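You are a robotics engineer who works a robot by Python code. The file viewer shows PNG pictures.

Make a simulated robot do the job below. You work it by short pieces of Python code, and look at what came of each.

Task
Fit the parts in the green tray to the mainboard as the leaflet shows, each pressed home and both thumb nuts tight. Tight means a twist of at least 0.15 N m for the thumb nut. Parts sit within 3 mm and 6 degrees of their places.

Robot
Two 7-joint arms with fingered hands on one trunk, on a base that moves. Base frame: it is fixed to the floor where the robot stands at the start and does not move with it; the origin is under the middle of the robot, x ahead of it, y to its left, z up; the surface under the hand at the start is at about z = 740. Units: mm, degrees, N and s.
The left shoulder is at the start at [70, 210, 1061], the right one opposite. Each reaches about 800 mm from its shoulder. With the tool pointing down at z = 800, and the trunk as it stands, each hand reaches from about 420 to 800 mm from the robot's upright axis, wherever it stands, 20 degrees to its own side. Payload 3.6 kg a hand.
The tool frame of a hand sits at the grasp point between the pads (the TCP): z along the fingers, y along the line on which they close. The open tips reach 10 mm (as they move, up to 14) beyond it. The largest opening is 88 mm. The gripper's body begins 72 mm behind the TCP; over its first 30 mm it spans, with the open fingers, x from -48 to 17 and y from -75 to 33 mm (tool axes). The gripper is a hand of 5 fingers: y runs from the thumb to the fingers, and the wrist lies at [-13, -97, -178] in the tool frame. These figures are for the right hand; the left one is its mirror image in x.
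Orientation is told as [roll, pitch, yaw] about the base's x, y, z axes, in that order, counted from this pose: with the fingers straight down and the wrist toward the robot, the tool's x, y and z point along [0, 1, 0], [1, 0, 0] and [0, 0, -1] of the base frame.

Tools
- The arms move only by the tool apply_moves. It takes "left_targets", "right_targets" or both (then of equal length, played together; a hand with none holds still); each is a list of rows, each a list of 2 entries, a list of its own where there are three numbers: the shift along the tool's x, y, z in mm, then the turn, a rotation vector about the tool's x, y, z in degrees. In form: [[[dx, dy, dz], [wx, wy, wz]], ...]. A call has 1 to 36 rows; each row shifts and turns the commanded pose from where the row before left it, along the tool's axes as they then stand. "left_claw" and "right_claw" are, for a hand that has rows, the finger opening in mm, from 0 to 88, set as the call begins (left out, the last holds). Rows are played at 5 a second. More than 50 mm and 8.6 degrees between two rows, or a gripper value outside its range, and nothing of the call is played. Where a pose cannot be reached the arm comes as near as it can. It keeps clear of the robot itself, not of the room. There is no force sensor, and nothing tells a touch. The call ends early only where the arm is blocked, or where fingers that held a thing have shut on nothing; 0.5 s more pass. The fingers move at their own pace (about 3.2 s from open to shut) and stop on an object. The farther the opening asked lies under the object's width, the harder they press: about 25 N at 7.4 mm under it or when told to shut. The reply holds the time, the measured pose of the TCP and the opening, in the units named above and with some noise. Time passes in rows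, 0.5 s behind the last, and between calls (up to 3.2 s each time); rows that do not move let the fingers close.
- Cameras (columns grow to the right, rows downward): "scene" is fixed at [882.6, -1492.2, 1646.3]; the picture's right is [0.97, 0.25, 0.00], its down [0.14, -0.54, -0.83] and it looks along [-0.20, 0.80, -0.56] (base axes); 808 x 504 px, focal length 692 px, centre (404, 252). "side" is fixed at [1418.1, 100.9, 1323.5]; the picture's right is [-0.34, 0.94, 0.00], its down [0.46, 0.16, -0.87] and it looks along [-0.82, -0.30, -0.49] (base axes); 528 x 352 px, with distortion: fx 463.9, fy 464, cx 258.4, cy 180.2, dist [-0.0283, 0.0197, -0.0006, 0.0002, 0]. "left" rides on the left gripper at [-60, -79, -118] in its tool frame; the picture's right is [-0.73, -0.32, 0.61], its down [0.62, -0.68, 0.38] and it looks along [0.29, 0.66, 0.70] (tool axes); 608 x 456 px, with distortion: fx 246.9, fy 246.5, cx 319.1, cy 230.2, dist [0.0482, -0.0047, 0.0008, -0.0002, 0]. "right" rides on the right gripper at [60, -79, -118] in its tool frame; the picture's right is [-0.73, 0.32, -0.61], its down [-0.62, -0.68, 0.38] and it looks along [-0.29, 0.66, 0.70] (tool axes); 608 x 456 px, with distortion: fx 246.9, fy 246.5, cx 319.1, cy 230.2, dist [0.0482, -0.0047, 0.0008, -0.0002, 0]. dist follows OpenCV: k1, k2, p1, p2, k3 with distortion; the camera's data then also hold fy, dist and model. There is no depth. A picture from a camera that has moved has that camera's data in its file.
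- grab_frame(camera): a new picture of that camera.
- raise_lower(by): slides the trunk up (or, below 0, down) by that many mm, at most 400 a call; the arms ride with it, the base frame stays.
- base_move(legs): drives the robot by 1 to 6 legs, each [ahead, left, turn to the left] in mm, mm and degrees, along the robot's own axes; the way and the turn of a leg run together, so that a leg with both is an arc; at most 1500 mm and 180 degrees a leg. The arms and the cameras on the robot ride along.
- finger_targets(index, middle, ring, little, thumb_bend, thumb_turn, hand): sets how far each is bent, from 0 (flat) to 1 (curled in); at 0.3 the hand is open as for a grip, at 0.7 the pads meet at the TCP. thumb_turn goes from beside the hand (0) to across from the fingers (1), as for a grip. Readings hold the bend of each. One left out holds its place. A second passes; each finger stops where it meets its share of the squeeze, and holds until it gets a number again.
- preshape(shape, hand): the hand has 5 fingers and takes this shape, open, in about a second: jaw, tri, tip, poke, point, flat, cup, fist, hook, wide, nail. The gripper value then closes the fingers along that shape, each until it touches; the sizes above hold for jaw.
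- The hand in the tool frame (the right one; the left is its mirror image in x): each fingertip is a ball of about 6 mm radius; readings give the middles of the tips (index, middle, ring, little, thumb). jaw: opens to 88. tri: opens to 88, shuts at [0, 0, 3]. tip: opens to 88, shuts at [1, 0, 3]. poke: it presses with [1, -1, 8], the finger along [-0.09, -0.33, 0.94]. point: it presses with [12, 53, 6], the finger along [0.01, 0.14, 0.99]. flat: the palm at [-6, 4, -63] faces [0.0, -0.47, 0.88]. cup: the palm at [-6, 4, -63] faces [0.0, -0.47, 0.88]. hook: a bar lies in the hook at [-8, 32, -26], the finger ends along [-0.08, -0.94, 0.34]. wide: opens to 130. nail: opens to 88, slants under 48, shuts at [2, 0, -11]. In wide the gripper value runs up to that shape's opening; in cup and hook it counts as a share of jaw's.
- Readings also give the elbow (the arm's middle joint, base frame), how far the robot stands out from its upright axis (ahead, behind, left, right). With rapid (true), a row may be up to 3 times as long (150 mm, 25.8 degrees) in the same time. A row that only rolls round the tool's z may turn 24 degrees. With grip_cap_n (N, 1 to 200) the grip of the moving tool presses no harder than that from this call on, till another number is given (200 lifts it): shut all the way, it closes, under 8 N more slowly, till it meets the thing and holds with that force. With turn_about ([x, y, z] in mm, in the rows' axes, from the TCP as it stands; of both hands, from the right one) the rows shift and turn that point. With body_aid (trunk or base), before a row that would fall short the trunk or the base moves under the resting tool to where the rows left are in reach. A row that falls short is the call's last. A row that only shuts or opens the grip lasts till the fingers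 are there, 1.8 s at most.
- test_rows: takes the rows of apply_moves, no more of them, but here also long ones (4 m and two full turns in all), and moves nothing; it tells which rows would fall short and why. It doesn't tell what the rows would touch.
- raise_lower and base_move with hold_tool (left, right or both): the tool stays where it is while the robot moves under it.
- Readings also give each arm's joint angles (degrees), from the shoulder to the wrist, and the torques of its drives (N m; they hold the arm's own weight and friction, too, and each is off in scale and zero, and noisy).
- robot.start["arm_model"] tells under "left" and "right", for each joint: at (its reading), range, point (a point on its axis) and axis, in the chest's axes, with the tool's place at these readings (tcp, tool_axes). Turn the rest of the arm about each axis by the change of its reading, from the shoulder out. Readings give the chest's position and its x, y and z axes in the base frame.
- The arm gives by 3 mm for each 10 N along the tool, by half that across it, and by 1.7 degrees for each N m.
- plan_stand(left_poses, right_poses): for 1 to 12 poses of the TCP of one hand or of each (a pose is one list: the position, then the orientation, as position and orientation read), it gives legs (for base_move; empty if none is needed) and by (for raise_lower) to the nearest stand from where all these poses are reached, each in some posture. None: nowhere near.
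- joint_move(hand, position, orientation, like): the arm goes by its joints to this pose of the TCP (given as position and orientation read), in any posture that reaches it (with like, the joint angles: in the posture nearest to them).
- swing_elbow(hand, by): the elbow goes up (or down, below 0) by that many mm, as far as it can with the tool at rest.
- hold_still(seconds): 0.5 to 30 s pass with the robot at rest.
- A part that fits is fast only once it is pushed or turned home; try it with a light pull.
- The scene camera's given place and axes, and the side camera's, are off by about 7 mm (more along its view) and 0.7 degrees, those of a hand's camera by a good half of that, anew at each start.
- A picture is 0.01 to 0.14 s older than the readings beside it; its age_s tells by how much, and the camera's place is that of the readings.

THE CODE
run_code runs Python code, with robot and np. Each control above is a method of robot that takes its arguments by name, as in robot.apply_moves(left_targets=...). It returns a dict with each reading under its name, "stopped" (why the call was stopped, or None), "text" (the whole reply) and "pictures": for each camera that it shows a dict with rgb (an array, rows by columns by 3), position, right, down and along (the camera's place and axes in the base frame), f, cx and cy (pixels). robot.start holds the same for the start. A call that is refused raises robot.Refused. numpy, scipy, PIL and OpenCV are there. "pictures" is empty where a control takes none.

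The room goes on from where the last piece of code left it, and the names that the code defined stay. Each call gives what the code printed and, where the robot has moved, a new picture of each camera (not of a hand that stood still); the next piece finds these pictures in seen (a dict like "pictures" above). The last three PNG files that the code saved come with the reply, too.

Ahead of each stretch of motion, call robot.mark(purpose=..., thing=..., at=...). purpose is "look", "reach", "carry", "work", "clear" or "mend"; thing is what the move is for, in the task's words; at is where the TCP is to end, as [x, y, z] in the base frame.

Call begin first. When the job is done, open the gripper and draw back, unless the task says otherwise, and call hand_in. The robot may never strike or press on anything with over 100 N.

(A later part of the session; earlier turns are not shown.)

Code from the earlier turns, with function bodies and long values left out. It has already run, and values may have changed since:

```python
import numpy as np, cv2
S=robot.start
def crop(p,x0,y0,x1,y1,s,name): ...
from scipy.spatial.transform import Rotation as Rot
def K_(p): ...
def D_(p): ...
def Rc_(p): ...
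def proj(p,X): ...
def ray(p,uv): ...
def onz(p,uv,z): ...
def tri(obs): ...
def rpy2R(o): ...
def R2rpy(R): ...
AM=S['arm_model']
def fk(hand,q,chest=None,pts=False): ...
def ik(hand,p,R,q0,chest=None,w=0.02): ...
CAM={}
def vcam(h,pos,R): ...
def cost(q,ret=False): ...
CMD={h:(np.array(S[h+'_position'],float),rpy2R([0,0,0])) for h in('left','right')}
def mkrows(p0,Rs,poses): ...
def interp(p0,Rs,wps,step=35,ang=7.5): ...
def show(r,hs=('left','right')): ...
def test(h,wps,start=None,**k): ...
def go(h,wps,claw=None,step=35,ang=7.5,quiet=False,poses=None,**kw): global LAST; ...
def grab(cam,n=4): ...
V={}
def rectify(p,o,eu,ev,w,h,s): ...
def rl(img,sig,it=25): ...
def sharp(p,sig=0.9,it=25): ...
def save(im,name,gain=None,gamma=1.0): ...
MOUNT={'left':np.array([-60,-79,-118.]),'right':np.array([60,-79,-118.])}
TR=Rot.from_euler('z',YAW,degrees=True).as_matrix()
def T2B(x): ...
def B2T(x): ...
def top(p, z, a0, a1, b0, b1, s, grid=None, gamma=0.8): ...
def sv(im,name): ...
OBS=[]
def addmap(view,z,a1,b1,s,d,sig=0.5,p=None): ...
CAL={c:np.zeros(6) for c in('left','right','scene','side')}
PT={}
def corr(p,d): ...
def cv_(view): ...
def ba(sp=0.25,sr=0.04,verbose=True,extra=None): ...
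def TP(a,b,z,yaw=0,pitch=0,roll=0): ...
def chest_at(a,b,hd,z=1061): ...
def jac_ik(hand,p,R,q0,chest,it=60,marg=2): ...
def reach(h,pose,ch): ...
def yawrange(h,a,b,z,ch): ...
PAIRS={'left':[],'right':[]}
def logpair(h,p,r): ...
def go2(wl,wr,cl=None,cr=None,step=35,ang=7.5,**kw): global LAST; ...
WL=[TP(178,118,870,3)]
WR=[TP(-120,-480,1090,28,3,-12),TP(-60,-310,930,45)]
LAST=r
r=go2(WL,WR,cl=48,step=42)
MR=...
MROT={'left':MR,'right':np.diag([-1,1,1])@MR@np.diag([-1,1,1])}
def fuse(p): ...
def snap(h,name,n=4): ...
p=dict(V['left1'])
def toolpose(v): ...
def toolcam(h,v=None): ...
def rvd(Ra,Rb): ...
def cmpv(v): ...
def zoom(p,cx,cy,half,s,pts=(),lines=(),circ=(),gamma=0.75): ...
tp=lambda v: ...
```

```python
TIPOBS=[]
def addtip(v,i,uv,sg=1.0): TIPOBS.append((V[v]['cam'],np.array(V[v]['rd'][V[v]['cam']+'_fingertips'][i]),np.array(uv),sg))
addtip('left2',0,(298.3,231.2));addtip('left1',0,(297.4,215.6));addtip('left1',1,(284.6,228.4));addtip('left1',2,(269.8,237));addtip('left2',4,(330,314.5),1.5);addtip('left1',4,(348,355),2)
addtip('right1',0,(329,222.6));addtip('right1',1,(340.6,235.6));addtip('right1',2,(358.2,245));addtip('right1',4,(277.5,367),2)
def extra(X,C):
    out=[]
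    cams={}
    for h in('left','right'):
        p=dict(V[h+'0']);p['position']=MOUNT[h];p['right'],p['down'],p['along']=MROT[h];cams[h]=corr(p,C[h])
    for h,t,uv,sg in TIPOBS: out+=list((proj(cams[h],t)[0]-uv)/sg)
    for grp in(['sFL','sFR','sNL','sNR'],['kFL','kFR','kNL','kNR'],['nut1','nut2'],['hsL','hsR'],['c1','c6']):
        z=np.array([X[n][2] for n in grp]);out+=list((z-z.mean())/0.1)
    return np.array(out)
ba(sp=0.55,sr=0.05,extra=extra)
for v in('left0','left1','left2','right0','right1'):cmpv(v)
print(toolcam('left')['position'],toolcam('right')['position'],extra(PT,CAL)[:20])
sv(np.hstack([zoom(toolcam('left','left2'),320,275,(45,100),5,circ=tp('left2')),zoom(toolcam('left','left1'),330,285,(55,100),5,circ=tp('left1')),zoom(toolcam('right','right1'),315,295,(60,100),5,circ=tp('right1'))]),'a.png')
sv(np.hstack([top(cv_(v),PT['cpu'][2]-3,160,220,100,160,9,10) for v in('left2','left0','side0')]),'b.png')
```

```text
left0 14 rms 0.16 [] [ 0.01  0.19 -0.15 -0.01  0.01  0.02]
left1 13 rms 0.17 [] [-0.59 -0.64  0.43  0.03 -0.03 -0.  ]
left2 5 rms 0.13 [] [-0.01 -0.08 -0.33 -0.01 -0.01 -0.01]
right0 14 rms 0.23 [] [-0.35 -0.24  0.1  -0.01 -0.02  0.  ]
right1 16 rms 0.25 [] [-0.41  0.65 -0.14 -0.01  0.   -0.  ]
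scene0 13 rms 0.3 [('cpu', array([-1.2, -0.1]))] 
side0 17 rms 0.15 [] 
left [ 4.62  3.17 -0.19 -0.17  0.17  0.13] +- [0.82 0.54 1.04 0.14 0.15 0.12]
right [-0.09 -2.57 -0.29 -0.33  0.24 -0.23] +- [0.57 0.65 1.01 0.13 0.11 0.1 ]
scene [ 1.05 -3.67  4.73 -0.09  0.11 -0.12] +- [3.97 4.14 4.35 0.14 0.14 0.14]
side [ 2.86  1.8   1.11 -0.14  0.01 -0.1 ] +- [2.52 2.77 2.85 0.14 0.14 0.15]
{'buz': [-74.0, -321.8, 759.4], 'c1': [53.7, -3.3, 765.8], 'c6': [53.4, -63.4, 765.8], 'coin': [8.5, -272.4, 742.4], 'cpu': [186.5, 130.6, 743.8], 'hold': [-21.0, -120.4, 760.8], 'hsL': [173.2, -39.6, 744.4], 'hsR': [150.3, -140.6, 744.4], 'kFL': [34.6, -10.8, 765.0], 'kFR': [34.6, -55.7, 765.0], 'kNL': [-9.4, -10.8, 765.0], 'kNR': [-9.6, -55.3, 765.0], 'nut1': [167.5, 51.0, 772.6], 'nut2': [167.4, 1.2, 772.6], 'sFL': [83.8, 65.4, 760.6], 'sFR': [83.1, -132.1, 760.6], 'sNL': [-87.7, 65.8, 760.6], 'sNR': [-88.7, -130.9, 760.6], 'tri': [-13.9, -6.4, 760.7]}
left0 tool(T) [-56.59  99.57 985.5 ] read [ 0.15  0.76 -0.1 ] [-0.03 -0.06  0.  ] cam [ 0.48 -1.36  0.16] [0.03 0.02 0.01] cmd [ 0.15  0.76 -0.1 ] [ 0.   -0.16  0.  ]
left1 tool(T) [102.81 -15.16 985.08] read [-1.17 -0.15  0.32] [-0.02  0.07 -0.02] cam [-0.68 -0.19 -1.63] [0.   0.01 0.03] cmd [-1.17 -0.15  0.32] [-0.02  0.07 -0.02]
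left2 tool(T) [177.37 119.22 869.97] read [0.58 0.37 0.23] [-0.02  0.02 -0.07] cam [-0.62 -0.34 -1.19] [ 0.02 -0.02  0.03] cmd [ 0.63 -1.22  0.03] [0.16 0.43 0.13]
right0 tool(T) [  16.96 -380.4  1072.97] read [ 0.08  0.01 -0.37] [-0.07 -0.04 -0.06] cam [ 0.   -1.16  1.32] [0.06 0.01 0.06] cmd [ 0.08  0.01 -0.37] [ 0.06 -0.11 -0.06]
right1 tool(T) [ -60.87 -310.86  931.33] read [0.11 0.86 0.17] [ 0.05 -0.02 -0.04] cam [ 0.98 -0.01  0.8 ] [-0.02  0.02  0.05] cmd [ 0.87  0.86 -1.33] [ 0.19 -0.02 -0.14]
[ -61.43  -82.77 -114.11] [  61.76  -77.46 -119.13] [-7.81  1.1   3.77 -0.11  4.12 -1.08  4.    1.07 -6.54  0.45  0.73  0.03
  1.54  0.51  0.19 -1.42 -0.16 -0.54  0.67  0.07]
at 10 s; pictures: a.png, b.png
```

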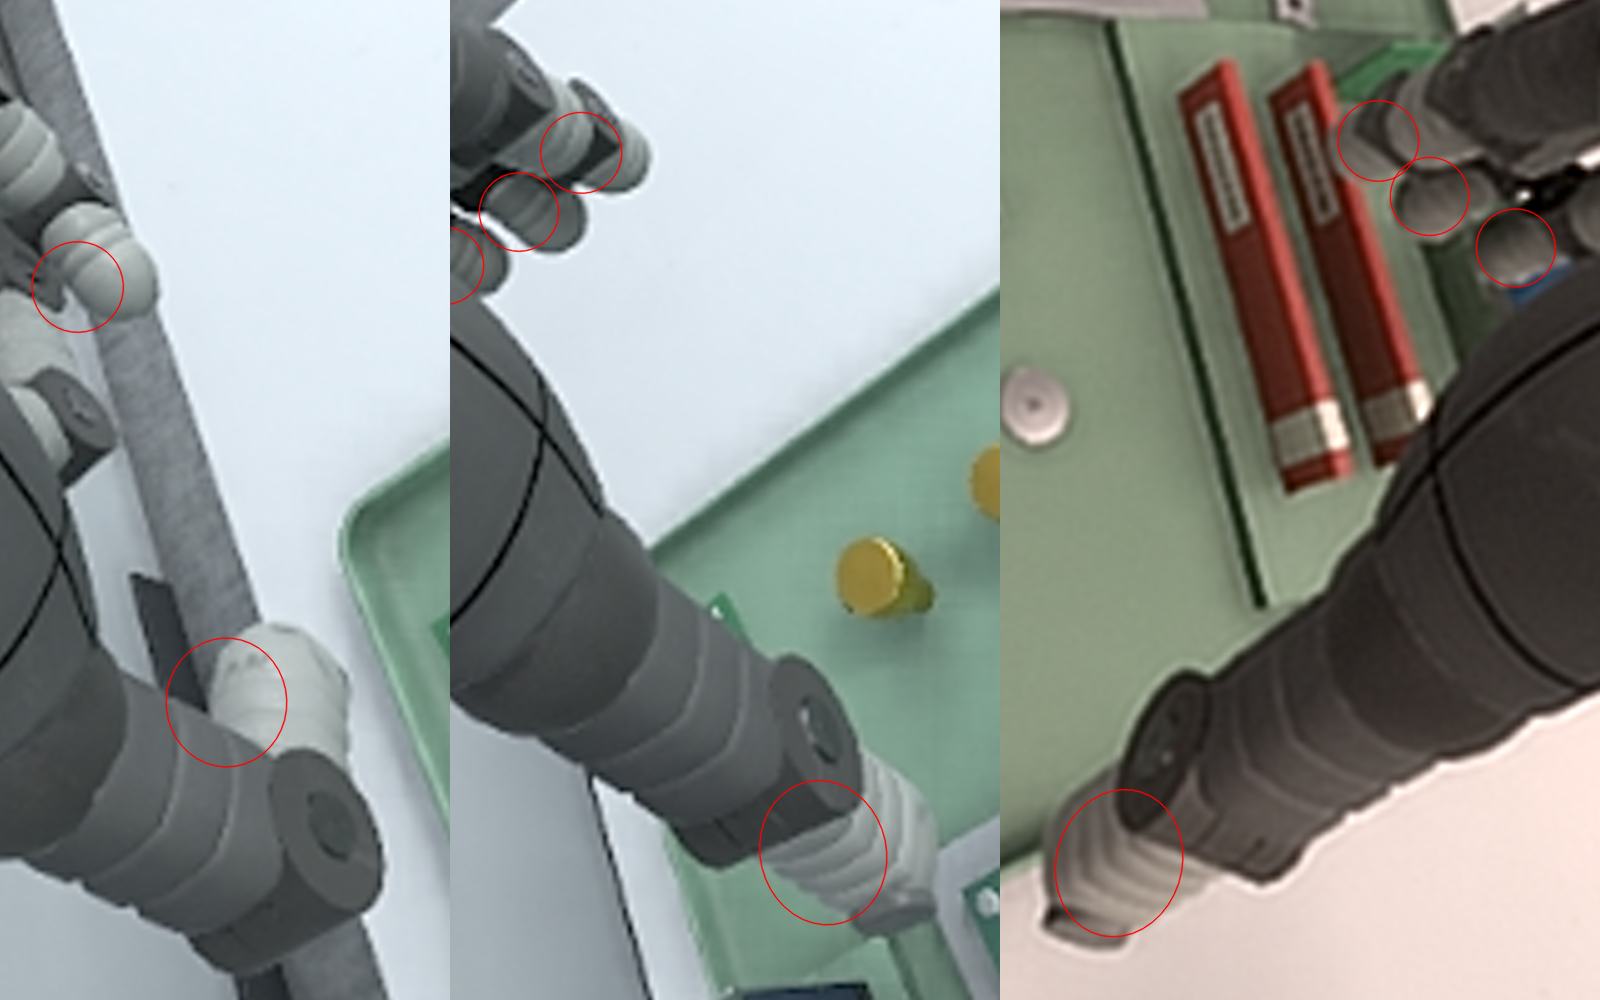

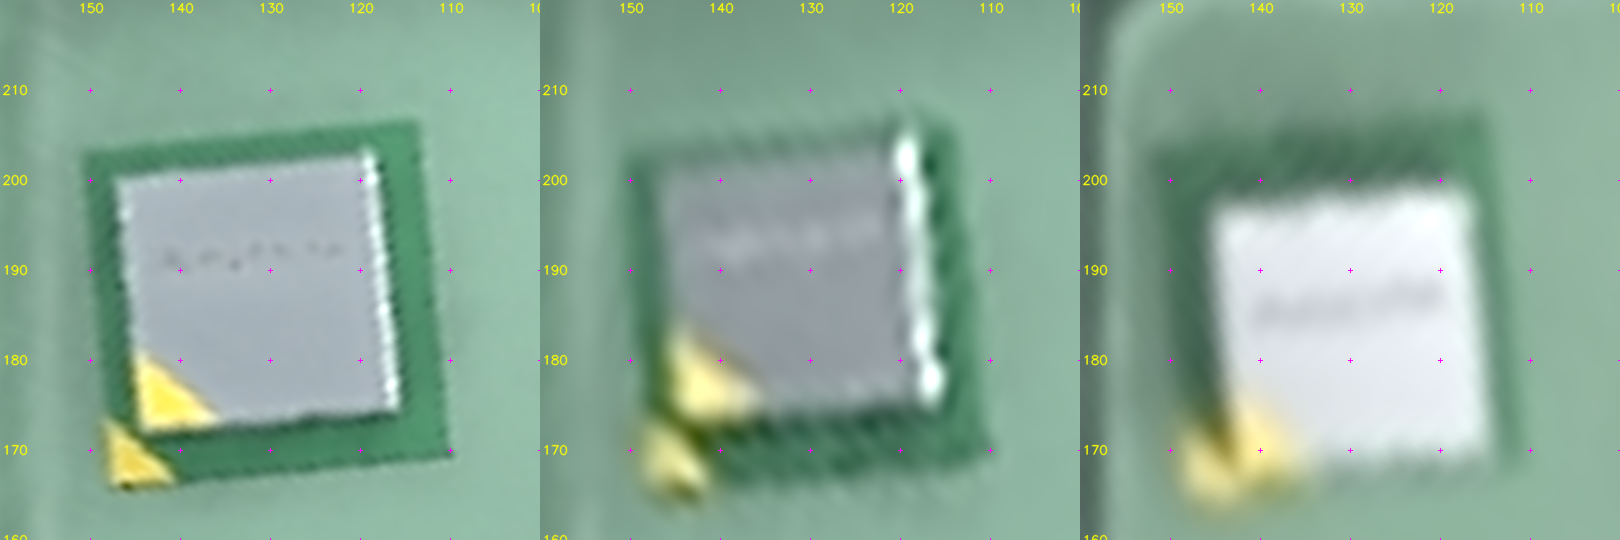

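```python
TIPOBS.clear()
addtip('left2',0,(298.3,231.2));addtip('left1',0,(307.4,215.6));addtip('left1',1,(294.6,228.4));addtip('left1',2,(279.8,237));addtip('left2',4,(330,314.5),1.5);addtip('left1',4,(358.5,355),2)
addtip('right1',0,(329,222.6));addtip('right1',1,(340.6,235.6));addtip('right1',2,(358.2,245));addtip('right1',4,(277.5,367),2)
ba(sp=0.55,sr=0.05,extra=extra)
for v in('left0','left1','left2','right0','right1'):cmpv(v)
print(toolcam('left')['position'],toolcam('right')['position'],extra(PT,CAL)[:20])
sv(np.hstack([zoom(toolcam('left','left2'),320,275,(45,100),5,circ=tp('left2')),zoom(toolcam('left','left1'),330,285,(55,100),5,circ=tp('left1')),zoom(toolcam('right','right1'),315,295,(60,100),5,circ=tp('right1'))]),'a.png')
pl,Rl=toolpose('left2');cc=[(pl+Rl@t,6) for t,_ in tp('left2')]
snap('scene','scene1',4);snap('side','side1',4)
sv(np.hstack([zoom(cv_(v),*proj(cv_(v),pl+[0,0,15])[0],30,9,circ=[cc[0],cc[4]]) for v in('right1','scene1','side1')]),'b.png')
```

```text
left0 14 rms 0.17 [] [ 0.21  0.23 -0.28 -0.01  0.02  0.02]
left1 13 rms 0.18 [] [-0.   -0.62  0.17  0.03 -0.   -0.01]
left2 5 rms 0.13 [] [ 0.05  0.08  0.08 -0.01 -0.01 -0.  ]
right0 14 rms 0.23 [] [-0.14 -0.37 -0.19 -0.01 -0.02  0.02]
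right1 16 rms 0.25 [] [-0.16  0.06  0.08  0.01  0.01 -0.02]
scene0 13 rms 0.3 [('cpu', array([-1.1, -0.1]))] 
side0 17 rms 0.14 [] 
left [ 0.16  3.2  -0.76 -0.16  0.12  0.16] +- [0.53 0.54 1.   0.14 0.14 0.11]
right [ 0.19 -2.45 -1.09 -0.13  0.22 -0.07] +- [0.57 0.64 1.02 0.12 0.11 0.09]
scene [ 0.8  -3.31 -1.89 -0.04  0.19 -0.19] +- [3.97 4.1  4.2  0.14 0.13 0.14]
side [ 3.77  0.71 -6.42 -0.2   0.01 -0.12] +- [2.52 2.75 2.68 0.14 0.14 0.15]
{'buz': [-73.6, -320.2, 759.8], 'c1': [54.7, -0.1, 766.8], 'c6': [54.4, -60.5, 766.8], 'coin': [9.1, -270.5, 742.8], 'cpu': [188.1, 134.7, 745.1], 'hold': [-20.4, -118.0, 761.5], 'hsL': [174.8, -36.6, 745.3], 'hsR': [151.6, -138.1, 745.3], 'kFL': [35.5, -7.6, 765.9], 'kFR': [35.5, -52.8, 765.8], 'kNL': [-8.9, -7.6, 765.9], 'kNR': [-9.1, -52.4, 765.9], 'nut1': [169.1, 54.5, 773.9], 'nut2': [169.0, 4.4, 773.9], 'sFL': [84.8, 69.0, 761.6], 'sFR': [84.1, -129.6, 761.6], 'sNL': [-87.5, 69.5, 761.6], 'sNR': [-88.5, -128.7, 761.6], 'tri': [-13.4, -3.2, 761.6]}
left0 tool(T) [-56.71  99.34 985.44] read [ 0.27  0.99 -0.04] [-0.02 -0.07  0.01] cam [ 0.59 -1.13  0.22] [0.03 0.02 0.02] cmd [ 0.27  0.99 -0.04] [ 0.01 -0.16  0.01]
left1 tool(T) [102.4  -15.69 984.85] read [-0.76  0.39  0.55] [ 0.    0.05 -0.02] cam [-0.28  0.34 -1.41] [ 0.02 -0.01  0.03] cmd [-0.76  0.39  0.55] [ 0.    0.05 -0.02]
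left2 tool(T) [177.51 119.42 869.6 ] read [0.45 0.17 0.6 ] [-0.03  0.02 -0.06] cam [-0.75 -0.54 -0.81] [ 0.01 -0.02  0.04] cmd [ 0.49 -1.42  0.4 ] [0.15 0.43 0.14]
right0 tool(T) [  16.92 -380.39 1073.35] read [ 0.11 -0.   -0.75] [-0.08 -0.04 -0.05] cam [ 0.03 -1.17  0.95] [0.05 0.01 0.07] cmd [ 0.11 -0.   -0.75] [ 0.05 -0.1  -0.05]
right1 tool(T) [ -60.49 -310.28  931.57] read [-0.28  0.29 -0.07] [ 0.04  0.   -0.06] cam [ 0.59 -0.59  0.55] [-0.03  0.04  0.04] cmd [ 0.49  0.28 -1.57] [ 0.18  0.   -0.16]
[ -58.34  -81.73 -117.2 ] [  61.7   -77.98 -119.81] [-0.76  1.08  0.04 -0.07  0.27 -1.08  0.13  1.05 -0.41  0.16  0.23 -0.27
  1.14  1.22 -0.2  -0.77 -0.59  0.02  0.69  0.12]
at 10 s; pictures: a.png, b.png
```

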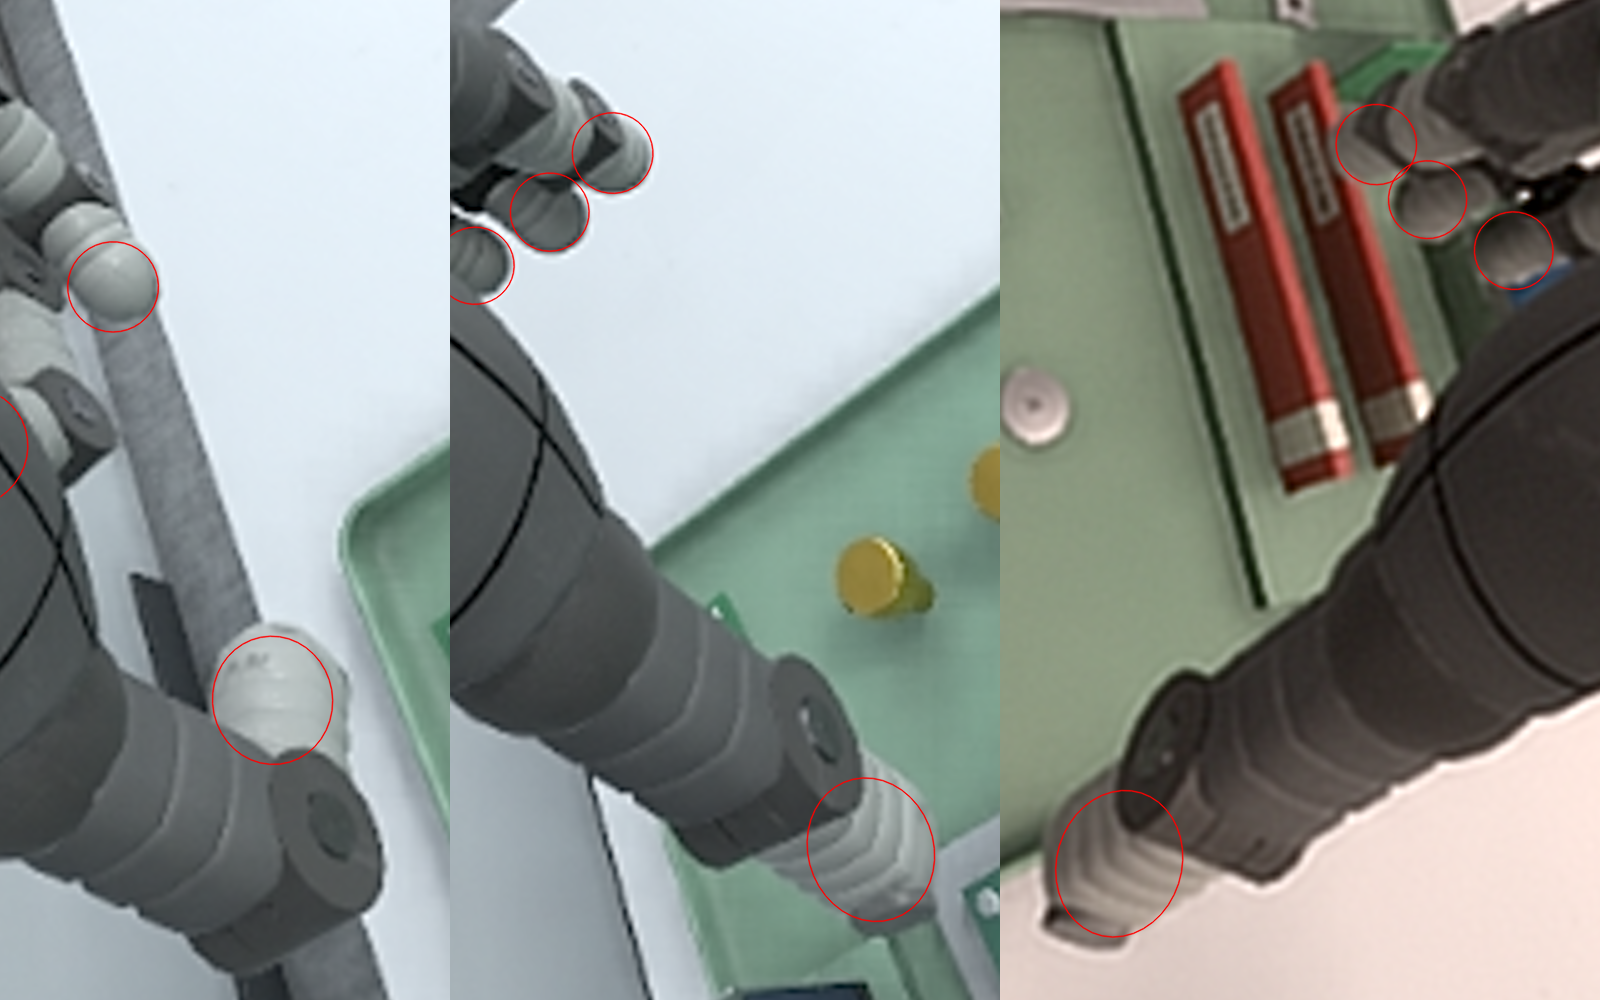

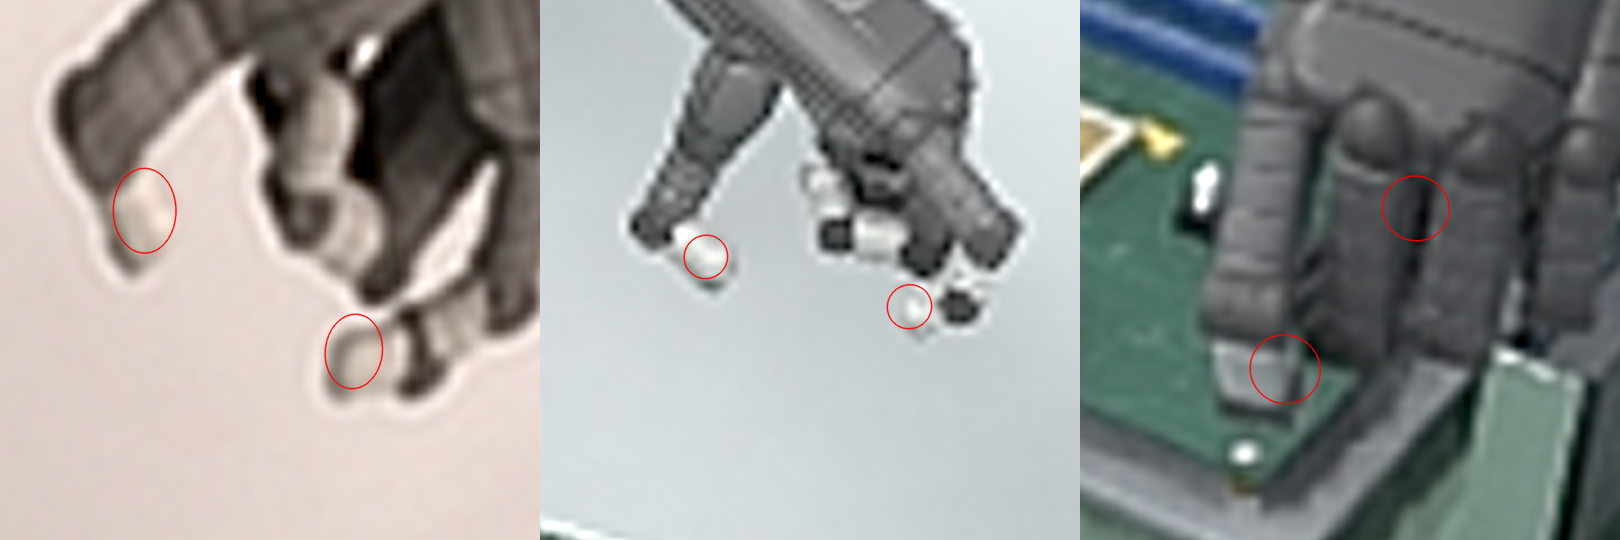

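```python
def sync(v):
    h=V[v]['cam'];CMD[h]=toolpose(v)
sync('left2');sync('right1')
robot.mark(purpose='reach',thing='processor',at=T2B([188.6,134.3,738]).round().tolist())
r=go('left',[TP(188.6,134.3,790,5),TP(188.6,134.3,745,5)+(15,)],step=28)
snap('left','left3');snap('side','side2');snap('right','right1b',4)
cmpv('left3')
def sq(c,w,l,z,yaw):
    R=Rot.from_euler('z',yaw,degrees=True).as_matrix()
    return T2B(np.array([[w/2,l/2,0],[w/2,-l/2,0],[-w/2,-l/2,0],[-w/2,l/2,0],[w/2,l/2,0]])@R.T+[c[0],c[1],z])
def tipc(v,idx=(0,4),rd=None):
    p,R=toolpose(v);rd=rd or V[v]['rd'];return [(p+R@np.array(rd[V[v]['cam']+'_fingertips'][i]),6) for i in idx]
sv(zoom(cv_('left3'),325,280,(70,80),6,lines=[sq(PT['cpu'],28,28,745.1,5),sq(PT['cpu'],37.5,37.5,741.6,5)],circ=tipc('left3')),'a.png')
```

```text
t 12.3 stopped None
left pos [792.1, 98.6, 745.0] ori [0.1, 0.0, -13.9] gap 48.6 | cmd [791.9 101.  745. ] [  0.    0.  -13.9]
   q [82.4, 48.7, -103.5, 80.3, 56.2, -43.9, 55.3] tau [16.38, 0.24, 5.46, 0.09, -0.28, 0.19, -0.07]
   tips [[-0.1, 30.5, -10.4], [7.2, -3.5, -39.1], [21.0, -6.0, -45.5], [29.9, -6.4, -52.0], [0.4, -31.0, -11.4]]
left3 tool(T) [189.2  132.16 744.73] read [ 0.33 -0.05  0.27] [ 0.02 -0.04  0.01] cam [-0.61  0.09 -0.5 ] [-0.02  0.04 -0.01] cmd [-0.6   2.14  0.27] [-0.08 -0.05  0.01]
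at 12 s; pictures: scene, left, side, a.png
```

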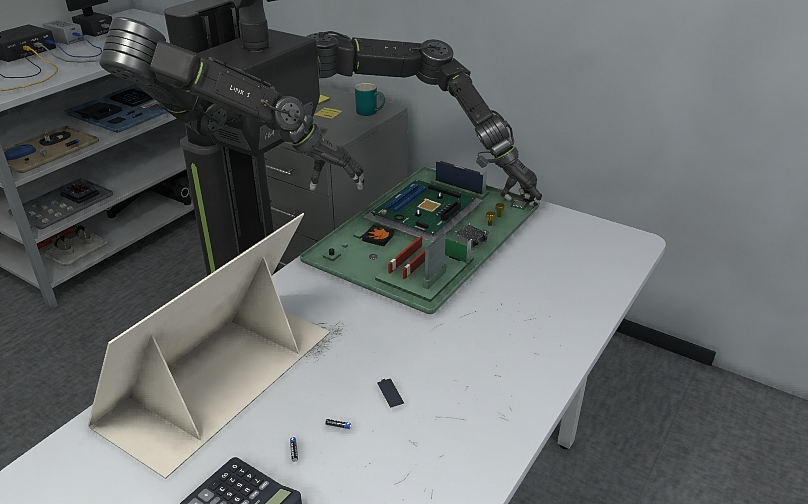

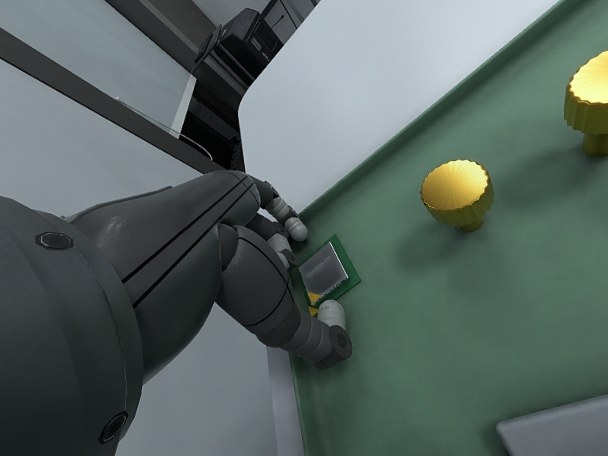

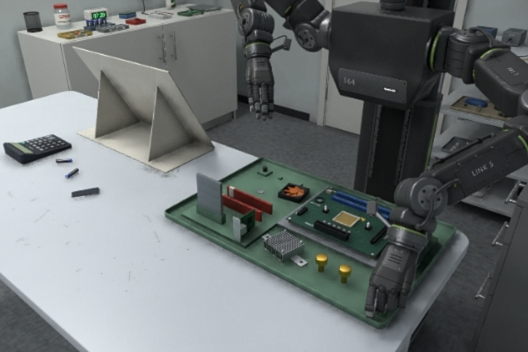

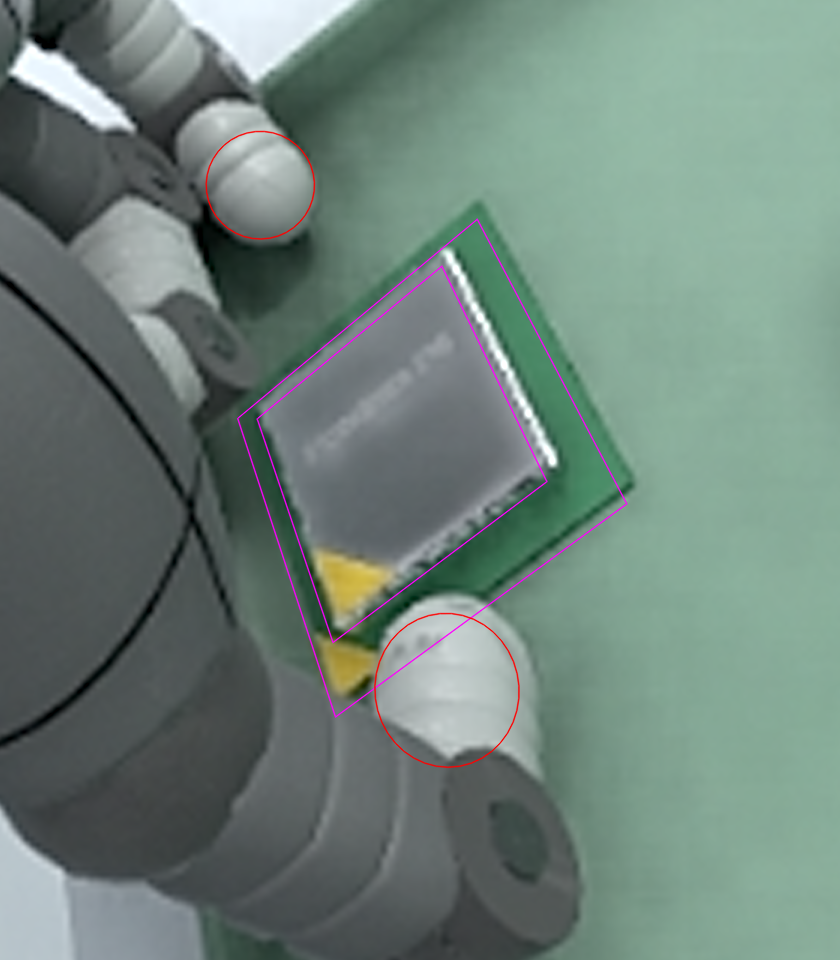

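```python
sv(np.hstack([top(cv_('left3'),745.1,160,220,100,160,9,10),top(cv_('left3'),773.9,140,200,-20,80,9,10)]),'a.png')
sv(np.hstack([top(cv_(v),748,80,120,60,100,9,10) for v in('left3','left2','left0','right1')]),'b.png')
c=tipc('left3')
sv(np.hstack([zoom(cv_(v),*proj(cv_(v),T2B(PT['cpu']))[0],30,12,circ=c) for v in('side2',)]+[zoom(dict(cv_('right1'),rgbf=V['right1b']['rgbf']),*proj(cv_('right1'),T2B(PT['cpu']))[0],30,12,circ=c)]),'c.png')
```

```text
at 12 s; pictures: a.png, b.png, c.png
```

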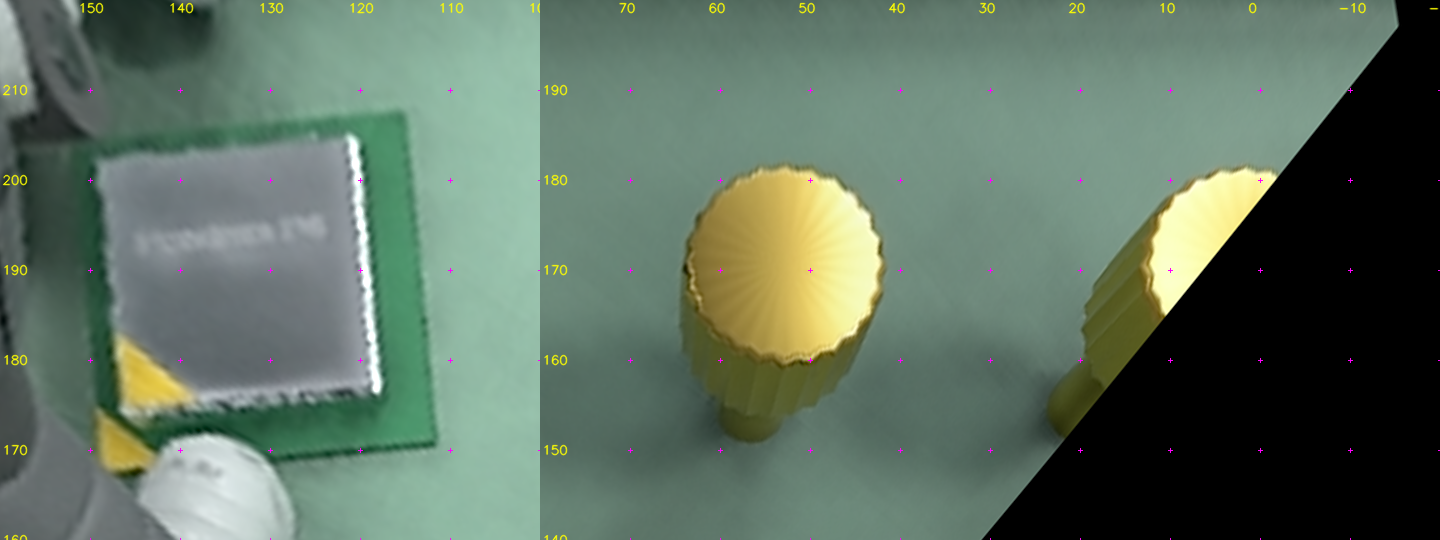

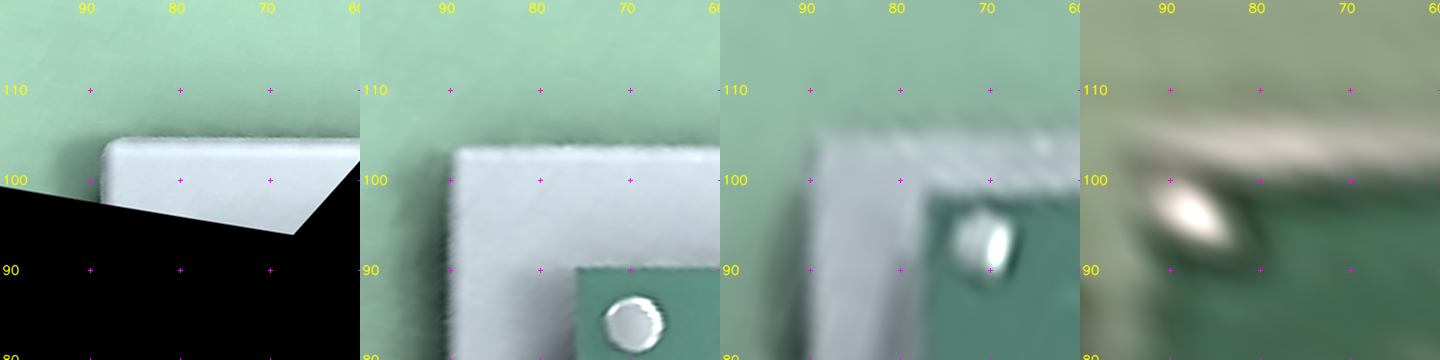

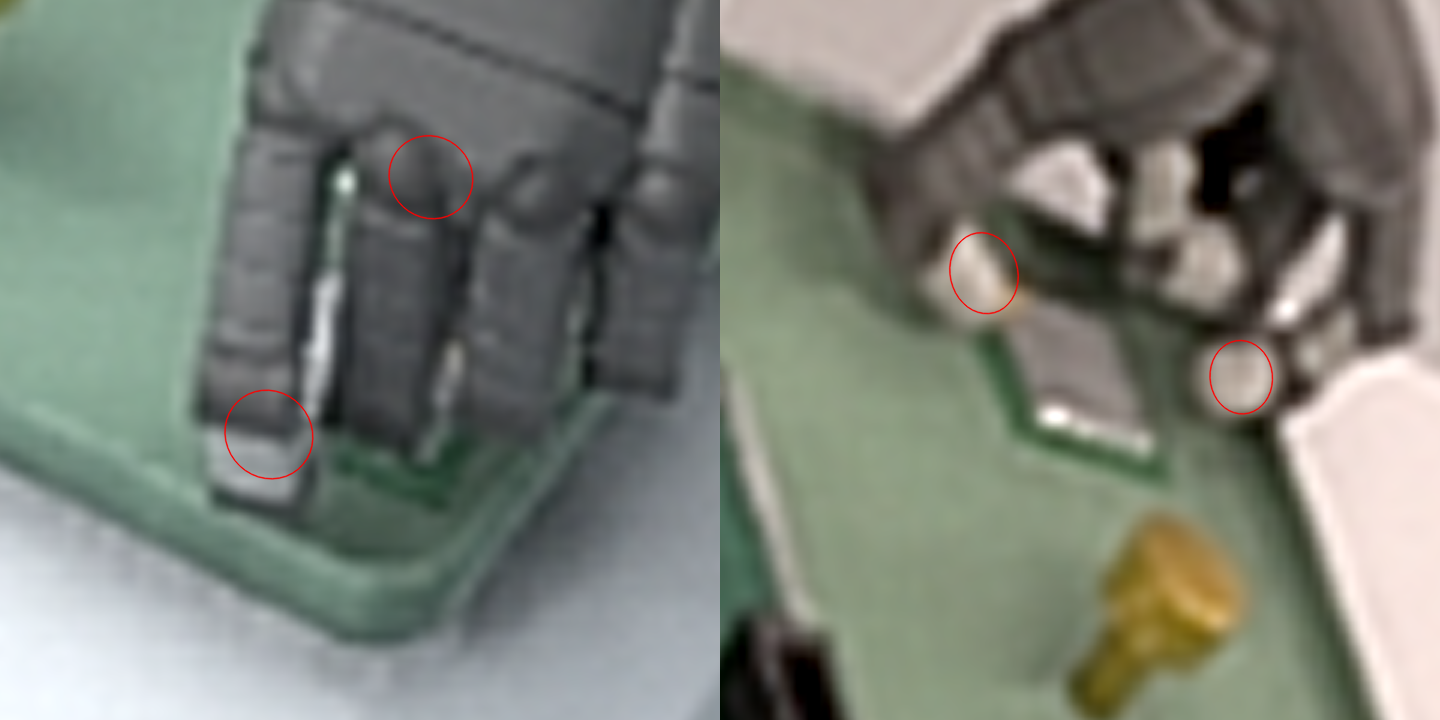

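```python
pv={v:cv_(v) for v in('left3','left2','left0')}
addmap('left3',745.1,220,160,9,dict(cpu=(239,272.5)),0.3,pv['left3'])
addmap('left3',773.9,200,80,9,dict(nut1=(245,266)),0.4,pv['left3'])
addmap('left3',773.9,200,80,9,dict(nut2=(703,266)),1.5,pv['left3'])
for v,xy in dict(left3=(101,137),left2=(88,145),left0=(88,128)).items(): addmap(v,748,120,100,9,dict(frFL=xy),0.4,pv[v])
ba(sp=0.8,sr=0.05,extra=extra)
for v in('left0','left1','left2','left3','right0','right1'):cmpv(v)
sync('left3')
c=PT['cpu']
r=go('left',[TP(c[0]+0.4,c[1]-0.3,737.2,5)],step=3)
snap('left','left4');cmpv('left4')
sv(np.hstack([top(cv_('left4'),PT['cpu'][2],160,220,100,160,9,10),top(cv_('left4'),PT['nut1'][2],140,200,-20,80,9,10)]),'a.png')
sv(np.hstack([zoom(cv_(v),325,280,(60,80),6) for v in('left3','left4')]),'b.png')
```

```text
left0 15 rms 0.16 [] [ 0.53 -0.01 -0.29 -0.    0.02  0.01]
left1 13 rms 0.18 [] [ 0.04 -0.98  0.07  0.02  0.   -0.01]
left2 6 rms 0.15 [] [ 0.33 -0.43  0.01  0.   -0.01 -0.  ]
left3 4 rms 0.44 [] [-0.31  1.14  0.21 -0.02 -0.01 -0.  ]
right0 14 rms 0.23 [] [-0.22 -0.57 -0.39 -0.01 -0.01  0.02]
right1 16 rms 0.25 [] [-0.15  0.07  0.15  0.01  0.02 -0.02]
scene0 13 rms 0.3 [('cpu', array([-1.1, -0.1]))] 
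side0 17 rms 0.14 [] 
left [ 0.09  3.47 -0.53 -0.09  0.14  0.12] +- [0.5  0.53 1.02 0.14 0.13 0.12]
right [ 0.05 -2.44 -0.98 -0.14  0.3  -0.07] +- [0.59 0.65 1.07 0.12 0.12 0.1 ]
scene [ 0.59 -3.59 -1.38 -0.05  0.2  -0.19] +- [3.99 4.13 4.22 0.14 0.13 0.14]
side [ 3.15  0.21 -5.5  -0.22  0.03 -0.09] +- [2.52 2.7  2.64 0.14 0.14 0.15]
{'buz': [-73.3, -320.3, 759.9], 'c1': [55.1, -0.5, 767.0], 'c6': [54.7, -60.9, 767.0], 'coin': [9.4, -270.7, 743.0], 'cpu': [188.5, 134.0, 745.4], 'frFL': [104.4, 89.3, 750.6], 'hold': [-20.0, -118.3, 761.7], 'hsL': [175.2, -37.1, 745.7], 'hsR': [151.9, -138.5, 745.7], 'kFL': [35.9, -8.0, 766.0], 'kFR': [35.8, -53.2, 766.0], 'kNL': [-8.4, -8.0, 766.0], 'kNR': [-8.7, -52.8, 766.0], 'nut1': [169.4, 54.0, 774.1], 'nut2': [169.3, 3.9, 774.2], 'sFL': [85.3, 68.5, 761.8], 'sFR': [84.4, -130.0, 761.8], 'sNL': [-87.0, 69.0, 761.8], 'sNR': [-88.1, -129.0, 761.8], 'tri': [-12.9, -3.6, 761.8]}
left0 tool(T) [-56.51  98.99 985.35] read [0.07 1.34 0.05] [-0.02 -0.06  0.01] cam [ 0.4  -0.78  0.31] [0.04 0.03 0.02] cmd [0.07 1.34 0.05] [ 0.01 -0.15  0.01]
left1 tool(T) [102.55 -15.97 985.02] read [-0.91  0.67  0.38] [ 0.    0.04 -0.02] cam [-0.43  0.62 -1.57] [ 0.02 -0.02  0.03] cmd [-0.91  0.67  0.38] [ 0.    0.04 -0.02]
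left2 tool(T) [177.77 118.85 869.69] read [0.18 0.74 0.51] [-0.02  0.03 -0.05] cam [-1.02  0.02 -0.9 ] [ 0.01 -0.01  0.05] cmd [ 0.23 -0.85  0.31] [0.16 0.44 0.15]
left3 tool(T) [188.55 133.14 744.33] read [ 0.98 -1.03  0.67] [ 0.01 -0.05 -0.  ] cam [ 0.05 -0.89 -0.1 ] [-0.03  0.03 -0.02] cmd [0.05 1.16 0.67] [-0.09 -0.06 -0.  ]
right0 tool(T) [  16.83 -380.18 1073.52] read [ 0.2  -0.21 -0.92] [-0.08 -0.04 -0.05] cam [ 0.13 -1.38  0.77] [0.05 0.01 0.07] cmd [ 0.2  -0.21 -0.92] [ 0.05 -0.1  -0.05]
right1 tool(T) [ -60.43 -310.28  931.53] read [-0.34  0.29 -0.03] [ 0.04  0.   -0.06] cam [ 0.53 -0.58  0.6 ] [-0.03  0.04  0.04] cmd [ 0.43  0.28 -1.53] [ 0.18  0.   -0.16]
t 13.2 stopped None
left pos [790.9, 100.6, 742.6] ori [0.1, -0.5, -13.9] gap 48.4 | cmd [792.1 100.3 737.2] [  0.    0.  -13.9]
   q [81.9, 48.7, -103.4, 80.1, 55.3, -43.3, 55.9] tau [10.5, 0.37, 3.45, -0.39, 0.03, -0.24, -0.11]
   tips [[1.0, 28.6, -12.1], [7.2, -3.5, -39.1], [21.0, -6.0, -45.5], [29.9, -6.4, -52.0], [0.4, -31.0, -11.4]]
left4 tool(T) [188.11 133.57 742.24] read [-0.37  0.04  0.36] [-0.03 -0.04 -0.02] cam [ 0.69 -0.08 -0.66] [0.03 0.04 0.02] cmd [ 0.81  0.14 -5.04] [-0.17  0.45 -0.02]
at 13 s; pictures: scene, side, a.png, b.png
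```

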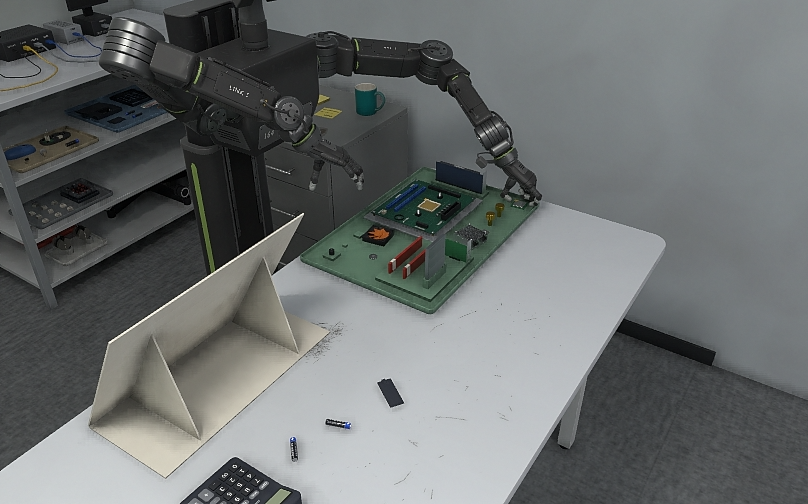

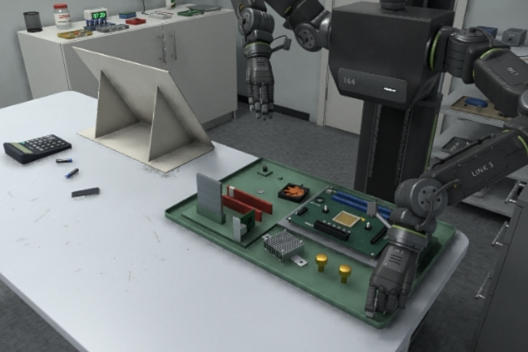

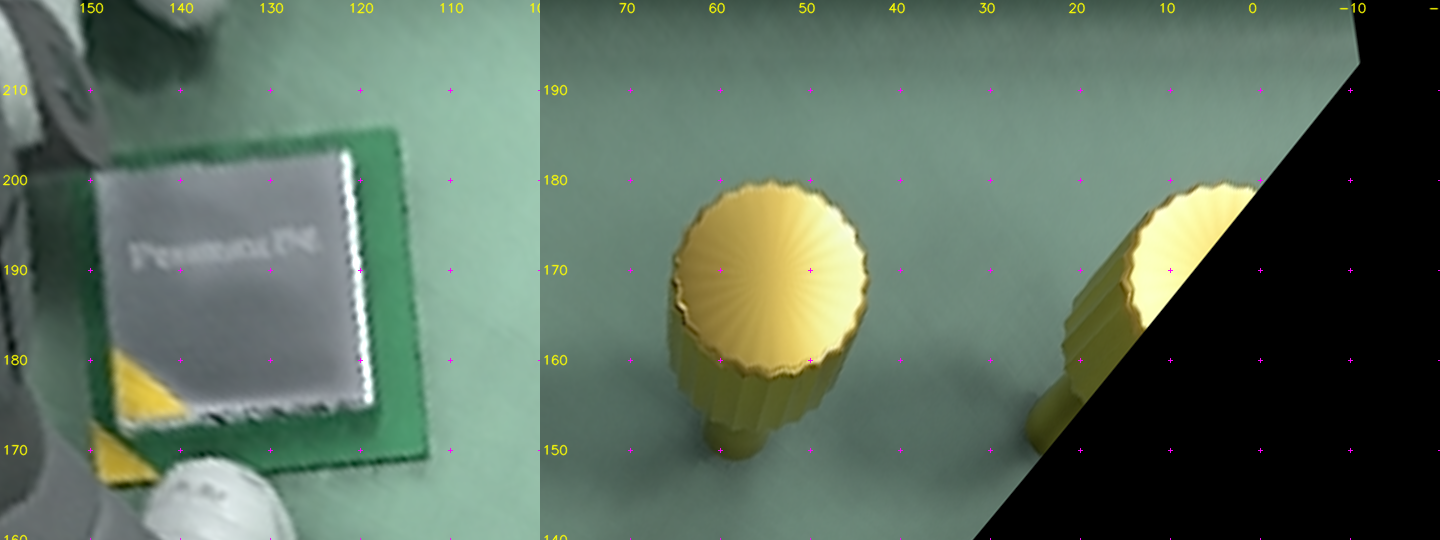

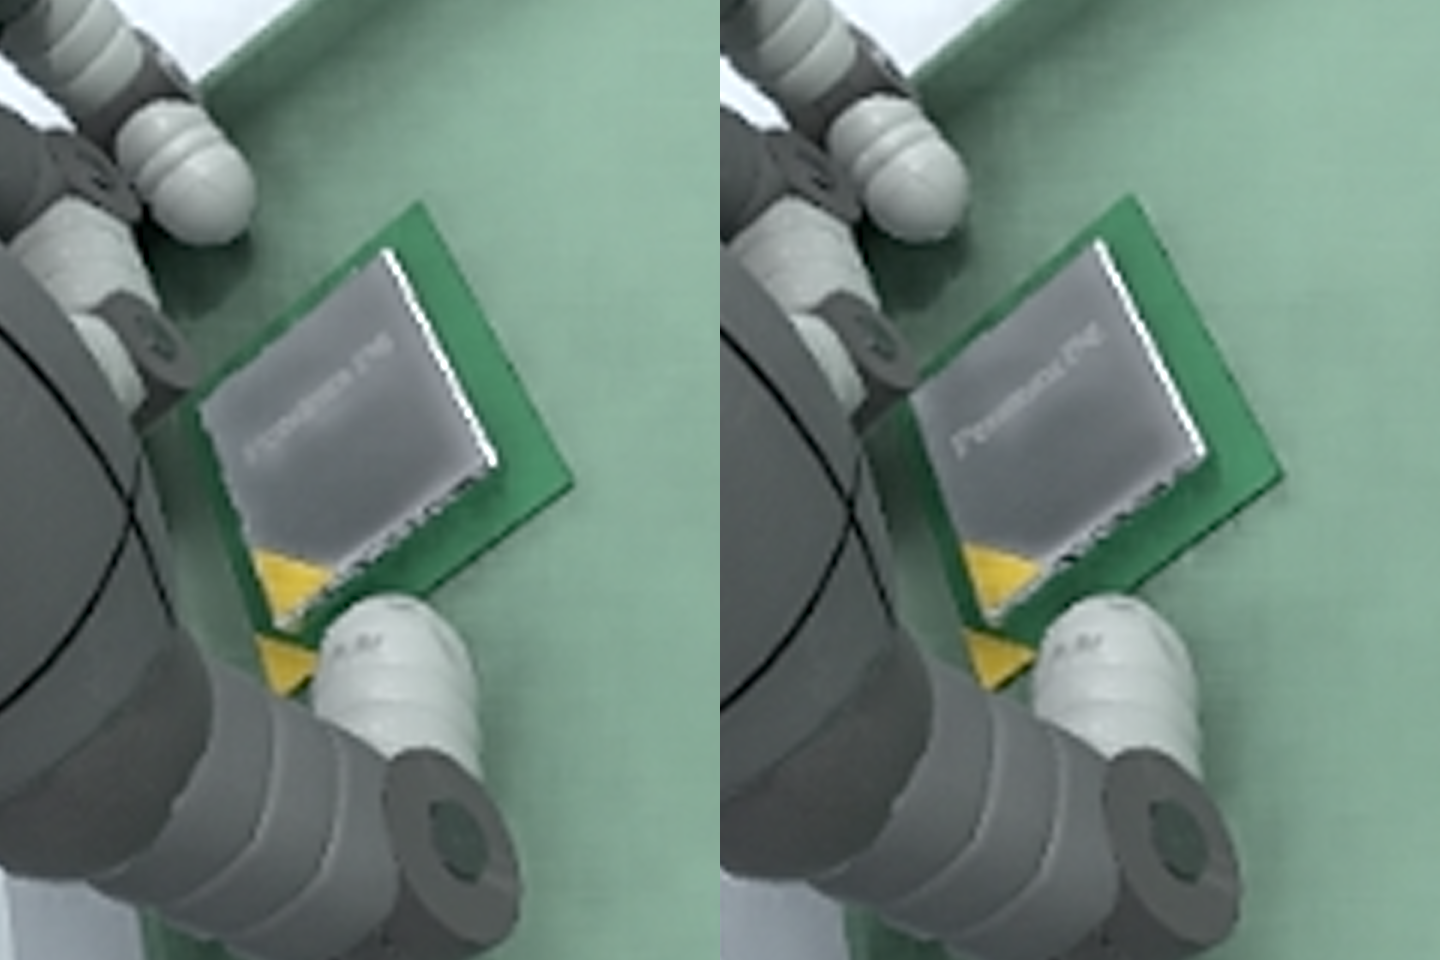

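```python
pl,Rl=toolpose('left2')
def ax_lines(p,R,ys=(-50,-40,-30,-20,20,30,40,50),zs=(-20,-10,0)):
    L_=[(np.array([p+R@[0,y,zs[0]],p+R@[0,y,zs[-1]]]),1) for y in ys]+[(np.array([p+R@[0,ys[0],z],p+R@[0,ys[-1],z]]),1) for z in zs];return L_
V['scene1']['rgbf']=V['scene1']['rgbf']
sv(np.hstack([zoom(cv_(v),*proj(cv_(v),pl+[0,0,15])[0],(h,h*0.7),800/(2*h),lines=ax_lines(pl,Rl)) for v,h in(('right1',32),('scene1',25))]),'a.png')
def vert(p,axis,val,u0,u1,z0,z1,s,grid=10,gamma=0.8):
    # vertical cut: axis 'a' -> plane a=val (u=b, left is +b); axis 'b' -> plane b=val (u=a, right is +a)
    if axis=='a': im=rectify(p,T2B([val,u1,z1]),-TR[:,1],np.array([0,0,-1.]),u1-u0,z1-z0,s)
    else: im=rectify(p,T2B([u0,val,z1]),TR[:,0],np.array([0,0,-1.]),u1-u0,z1-z0,s)
    im=(255*(im/max(np.percentile(im,99.7),1)).clip(0,1)**gamma).astype(np.uint8).copy()
    for z in np.arange(np.ceil(z0/grid)*grid,z1,grid):
        y=int(round((z1-z)*s));cv2.putText(im,'%g'%z,(2,y+4),0,0.42,(255,255,0),1,cv2.LINE_AA)
        for u in np.arange(np.ceil(u0/grid)*grid,u1,grid):
            x=int(round(((u1-u) if axis=='a' else (u-u0))*s));cv2.drawMarker(im,(x,y),(255,0,255),cv2.MARKER_CROSS,5,1);cv2.putText(im,'%g'%u,(x-12,12),0,0.42,(255,255,0),1,cv2.LINE_AA)
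    return im
sv(np.hstack([top(cv_(v),748,215,255,70,100,9,5) for v in('left4','left2','left0','right1','side0')]),'b.png')
print([B2T(cv_(v)['position']) for v in('left4','left2','left0','right1','side0')])
def jac(h,q,rd):
    m=AM[h];ax=np.array(m['axis']);pt=np.array(m['point']);Rs=Rot.from_rotvec(ax*np.radians(np.array(q)-m['at'])[:,None]).as_matrix();Rr=np.eye(3);t=np.zeros(3);A_=np.zeros((7,3));P_=np.zeros((7,3))
    for i in range(7):A_[i]=Rr@ax[i];P_[i]=Rr@pt[i]+t;t=t+Rr@(pt[i]-Rs[i]@pt[i]);Rr=Rr@Rs[i]
    pp=Rr@m['tcp']+t;C=TR.T@np.array(rd['chest axes']).T
    return np.vstack([C@np.cross(A_,pp-P_).T/1000,C@A_.T])
def wrench(h,r1,r0,full=False):
    J=jac(h,r1[h+'_joint angles'],r1);d=np.array(r1[h+'_joint torques'])-r0[h+'_joint torques'];w=1/np.array([.3,.3,.15,.15,.04,.04,.04])
    A_=(J.T if full else J[:3].T)*w[:,None]
    return -np.linalg.lstsq(A_,d*w,rcond=None)[0]
print(wrench('left',V['left4']['rd'],V['left3']['rd'],True))
```

```text
[array([110.86,  68.23, 858.43]), array([ 98.13,  57.13, 986.24]), array([-114.75,   17.62, 1102.5 ]), array([-159.21, -321.63, 1051.21]), array([ 782.9 ,  342.59, 1325.98])]
[-3.28 -0.51  8.54  0.11 -0.37  0.04]
at 13 s; pictures: a.png, b.png
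```

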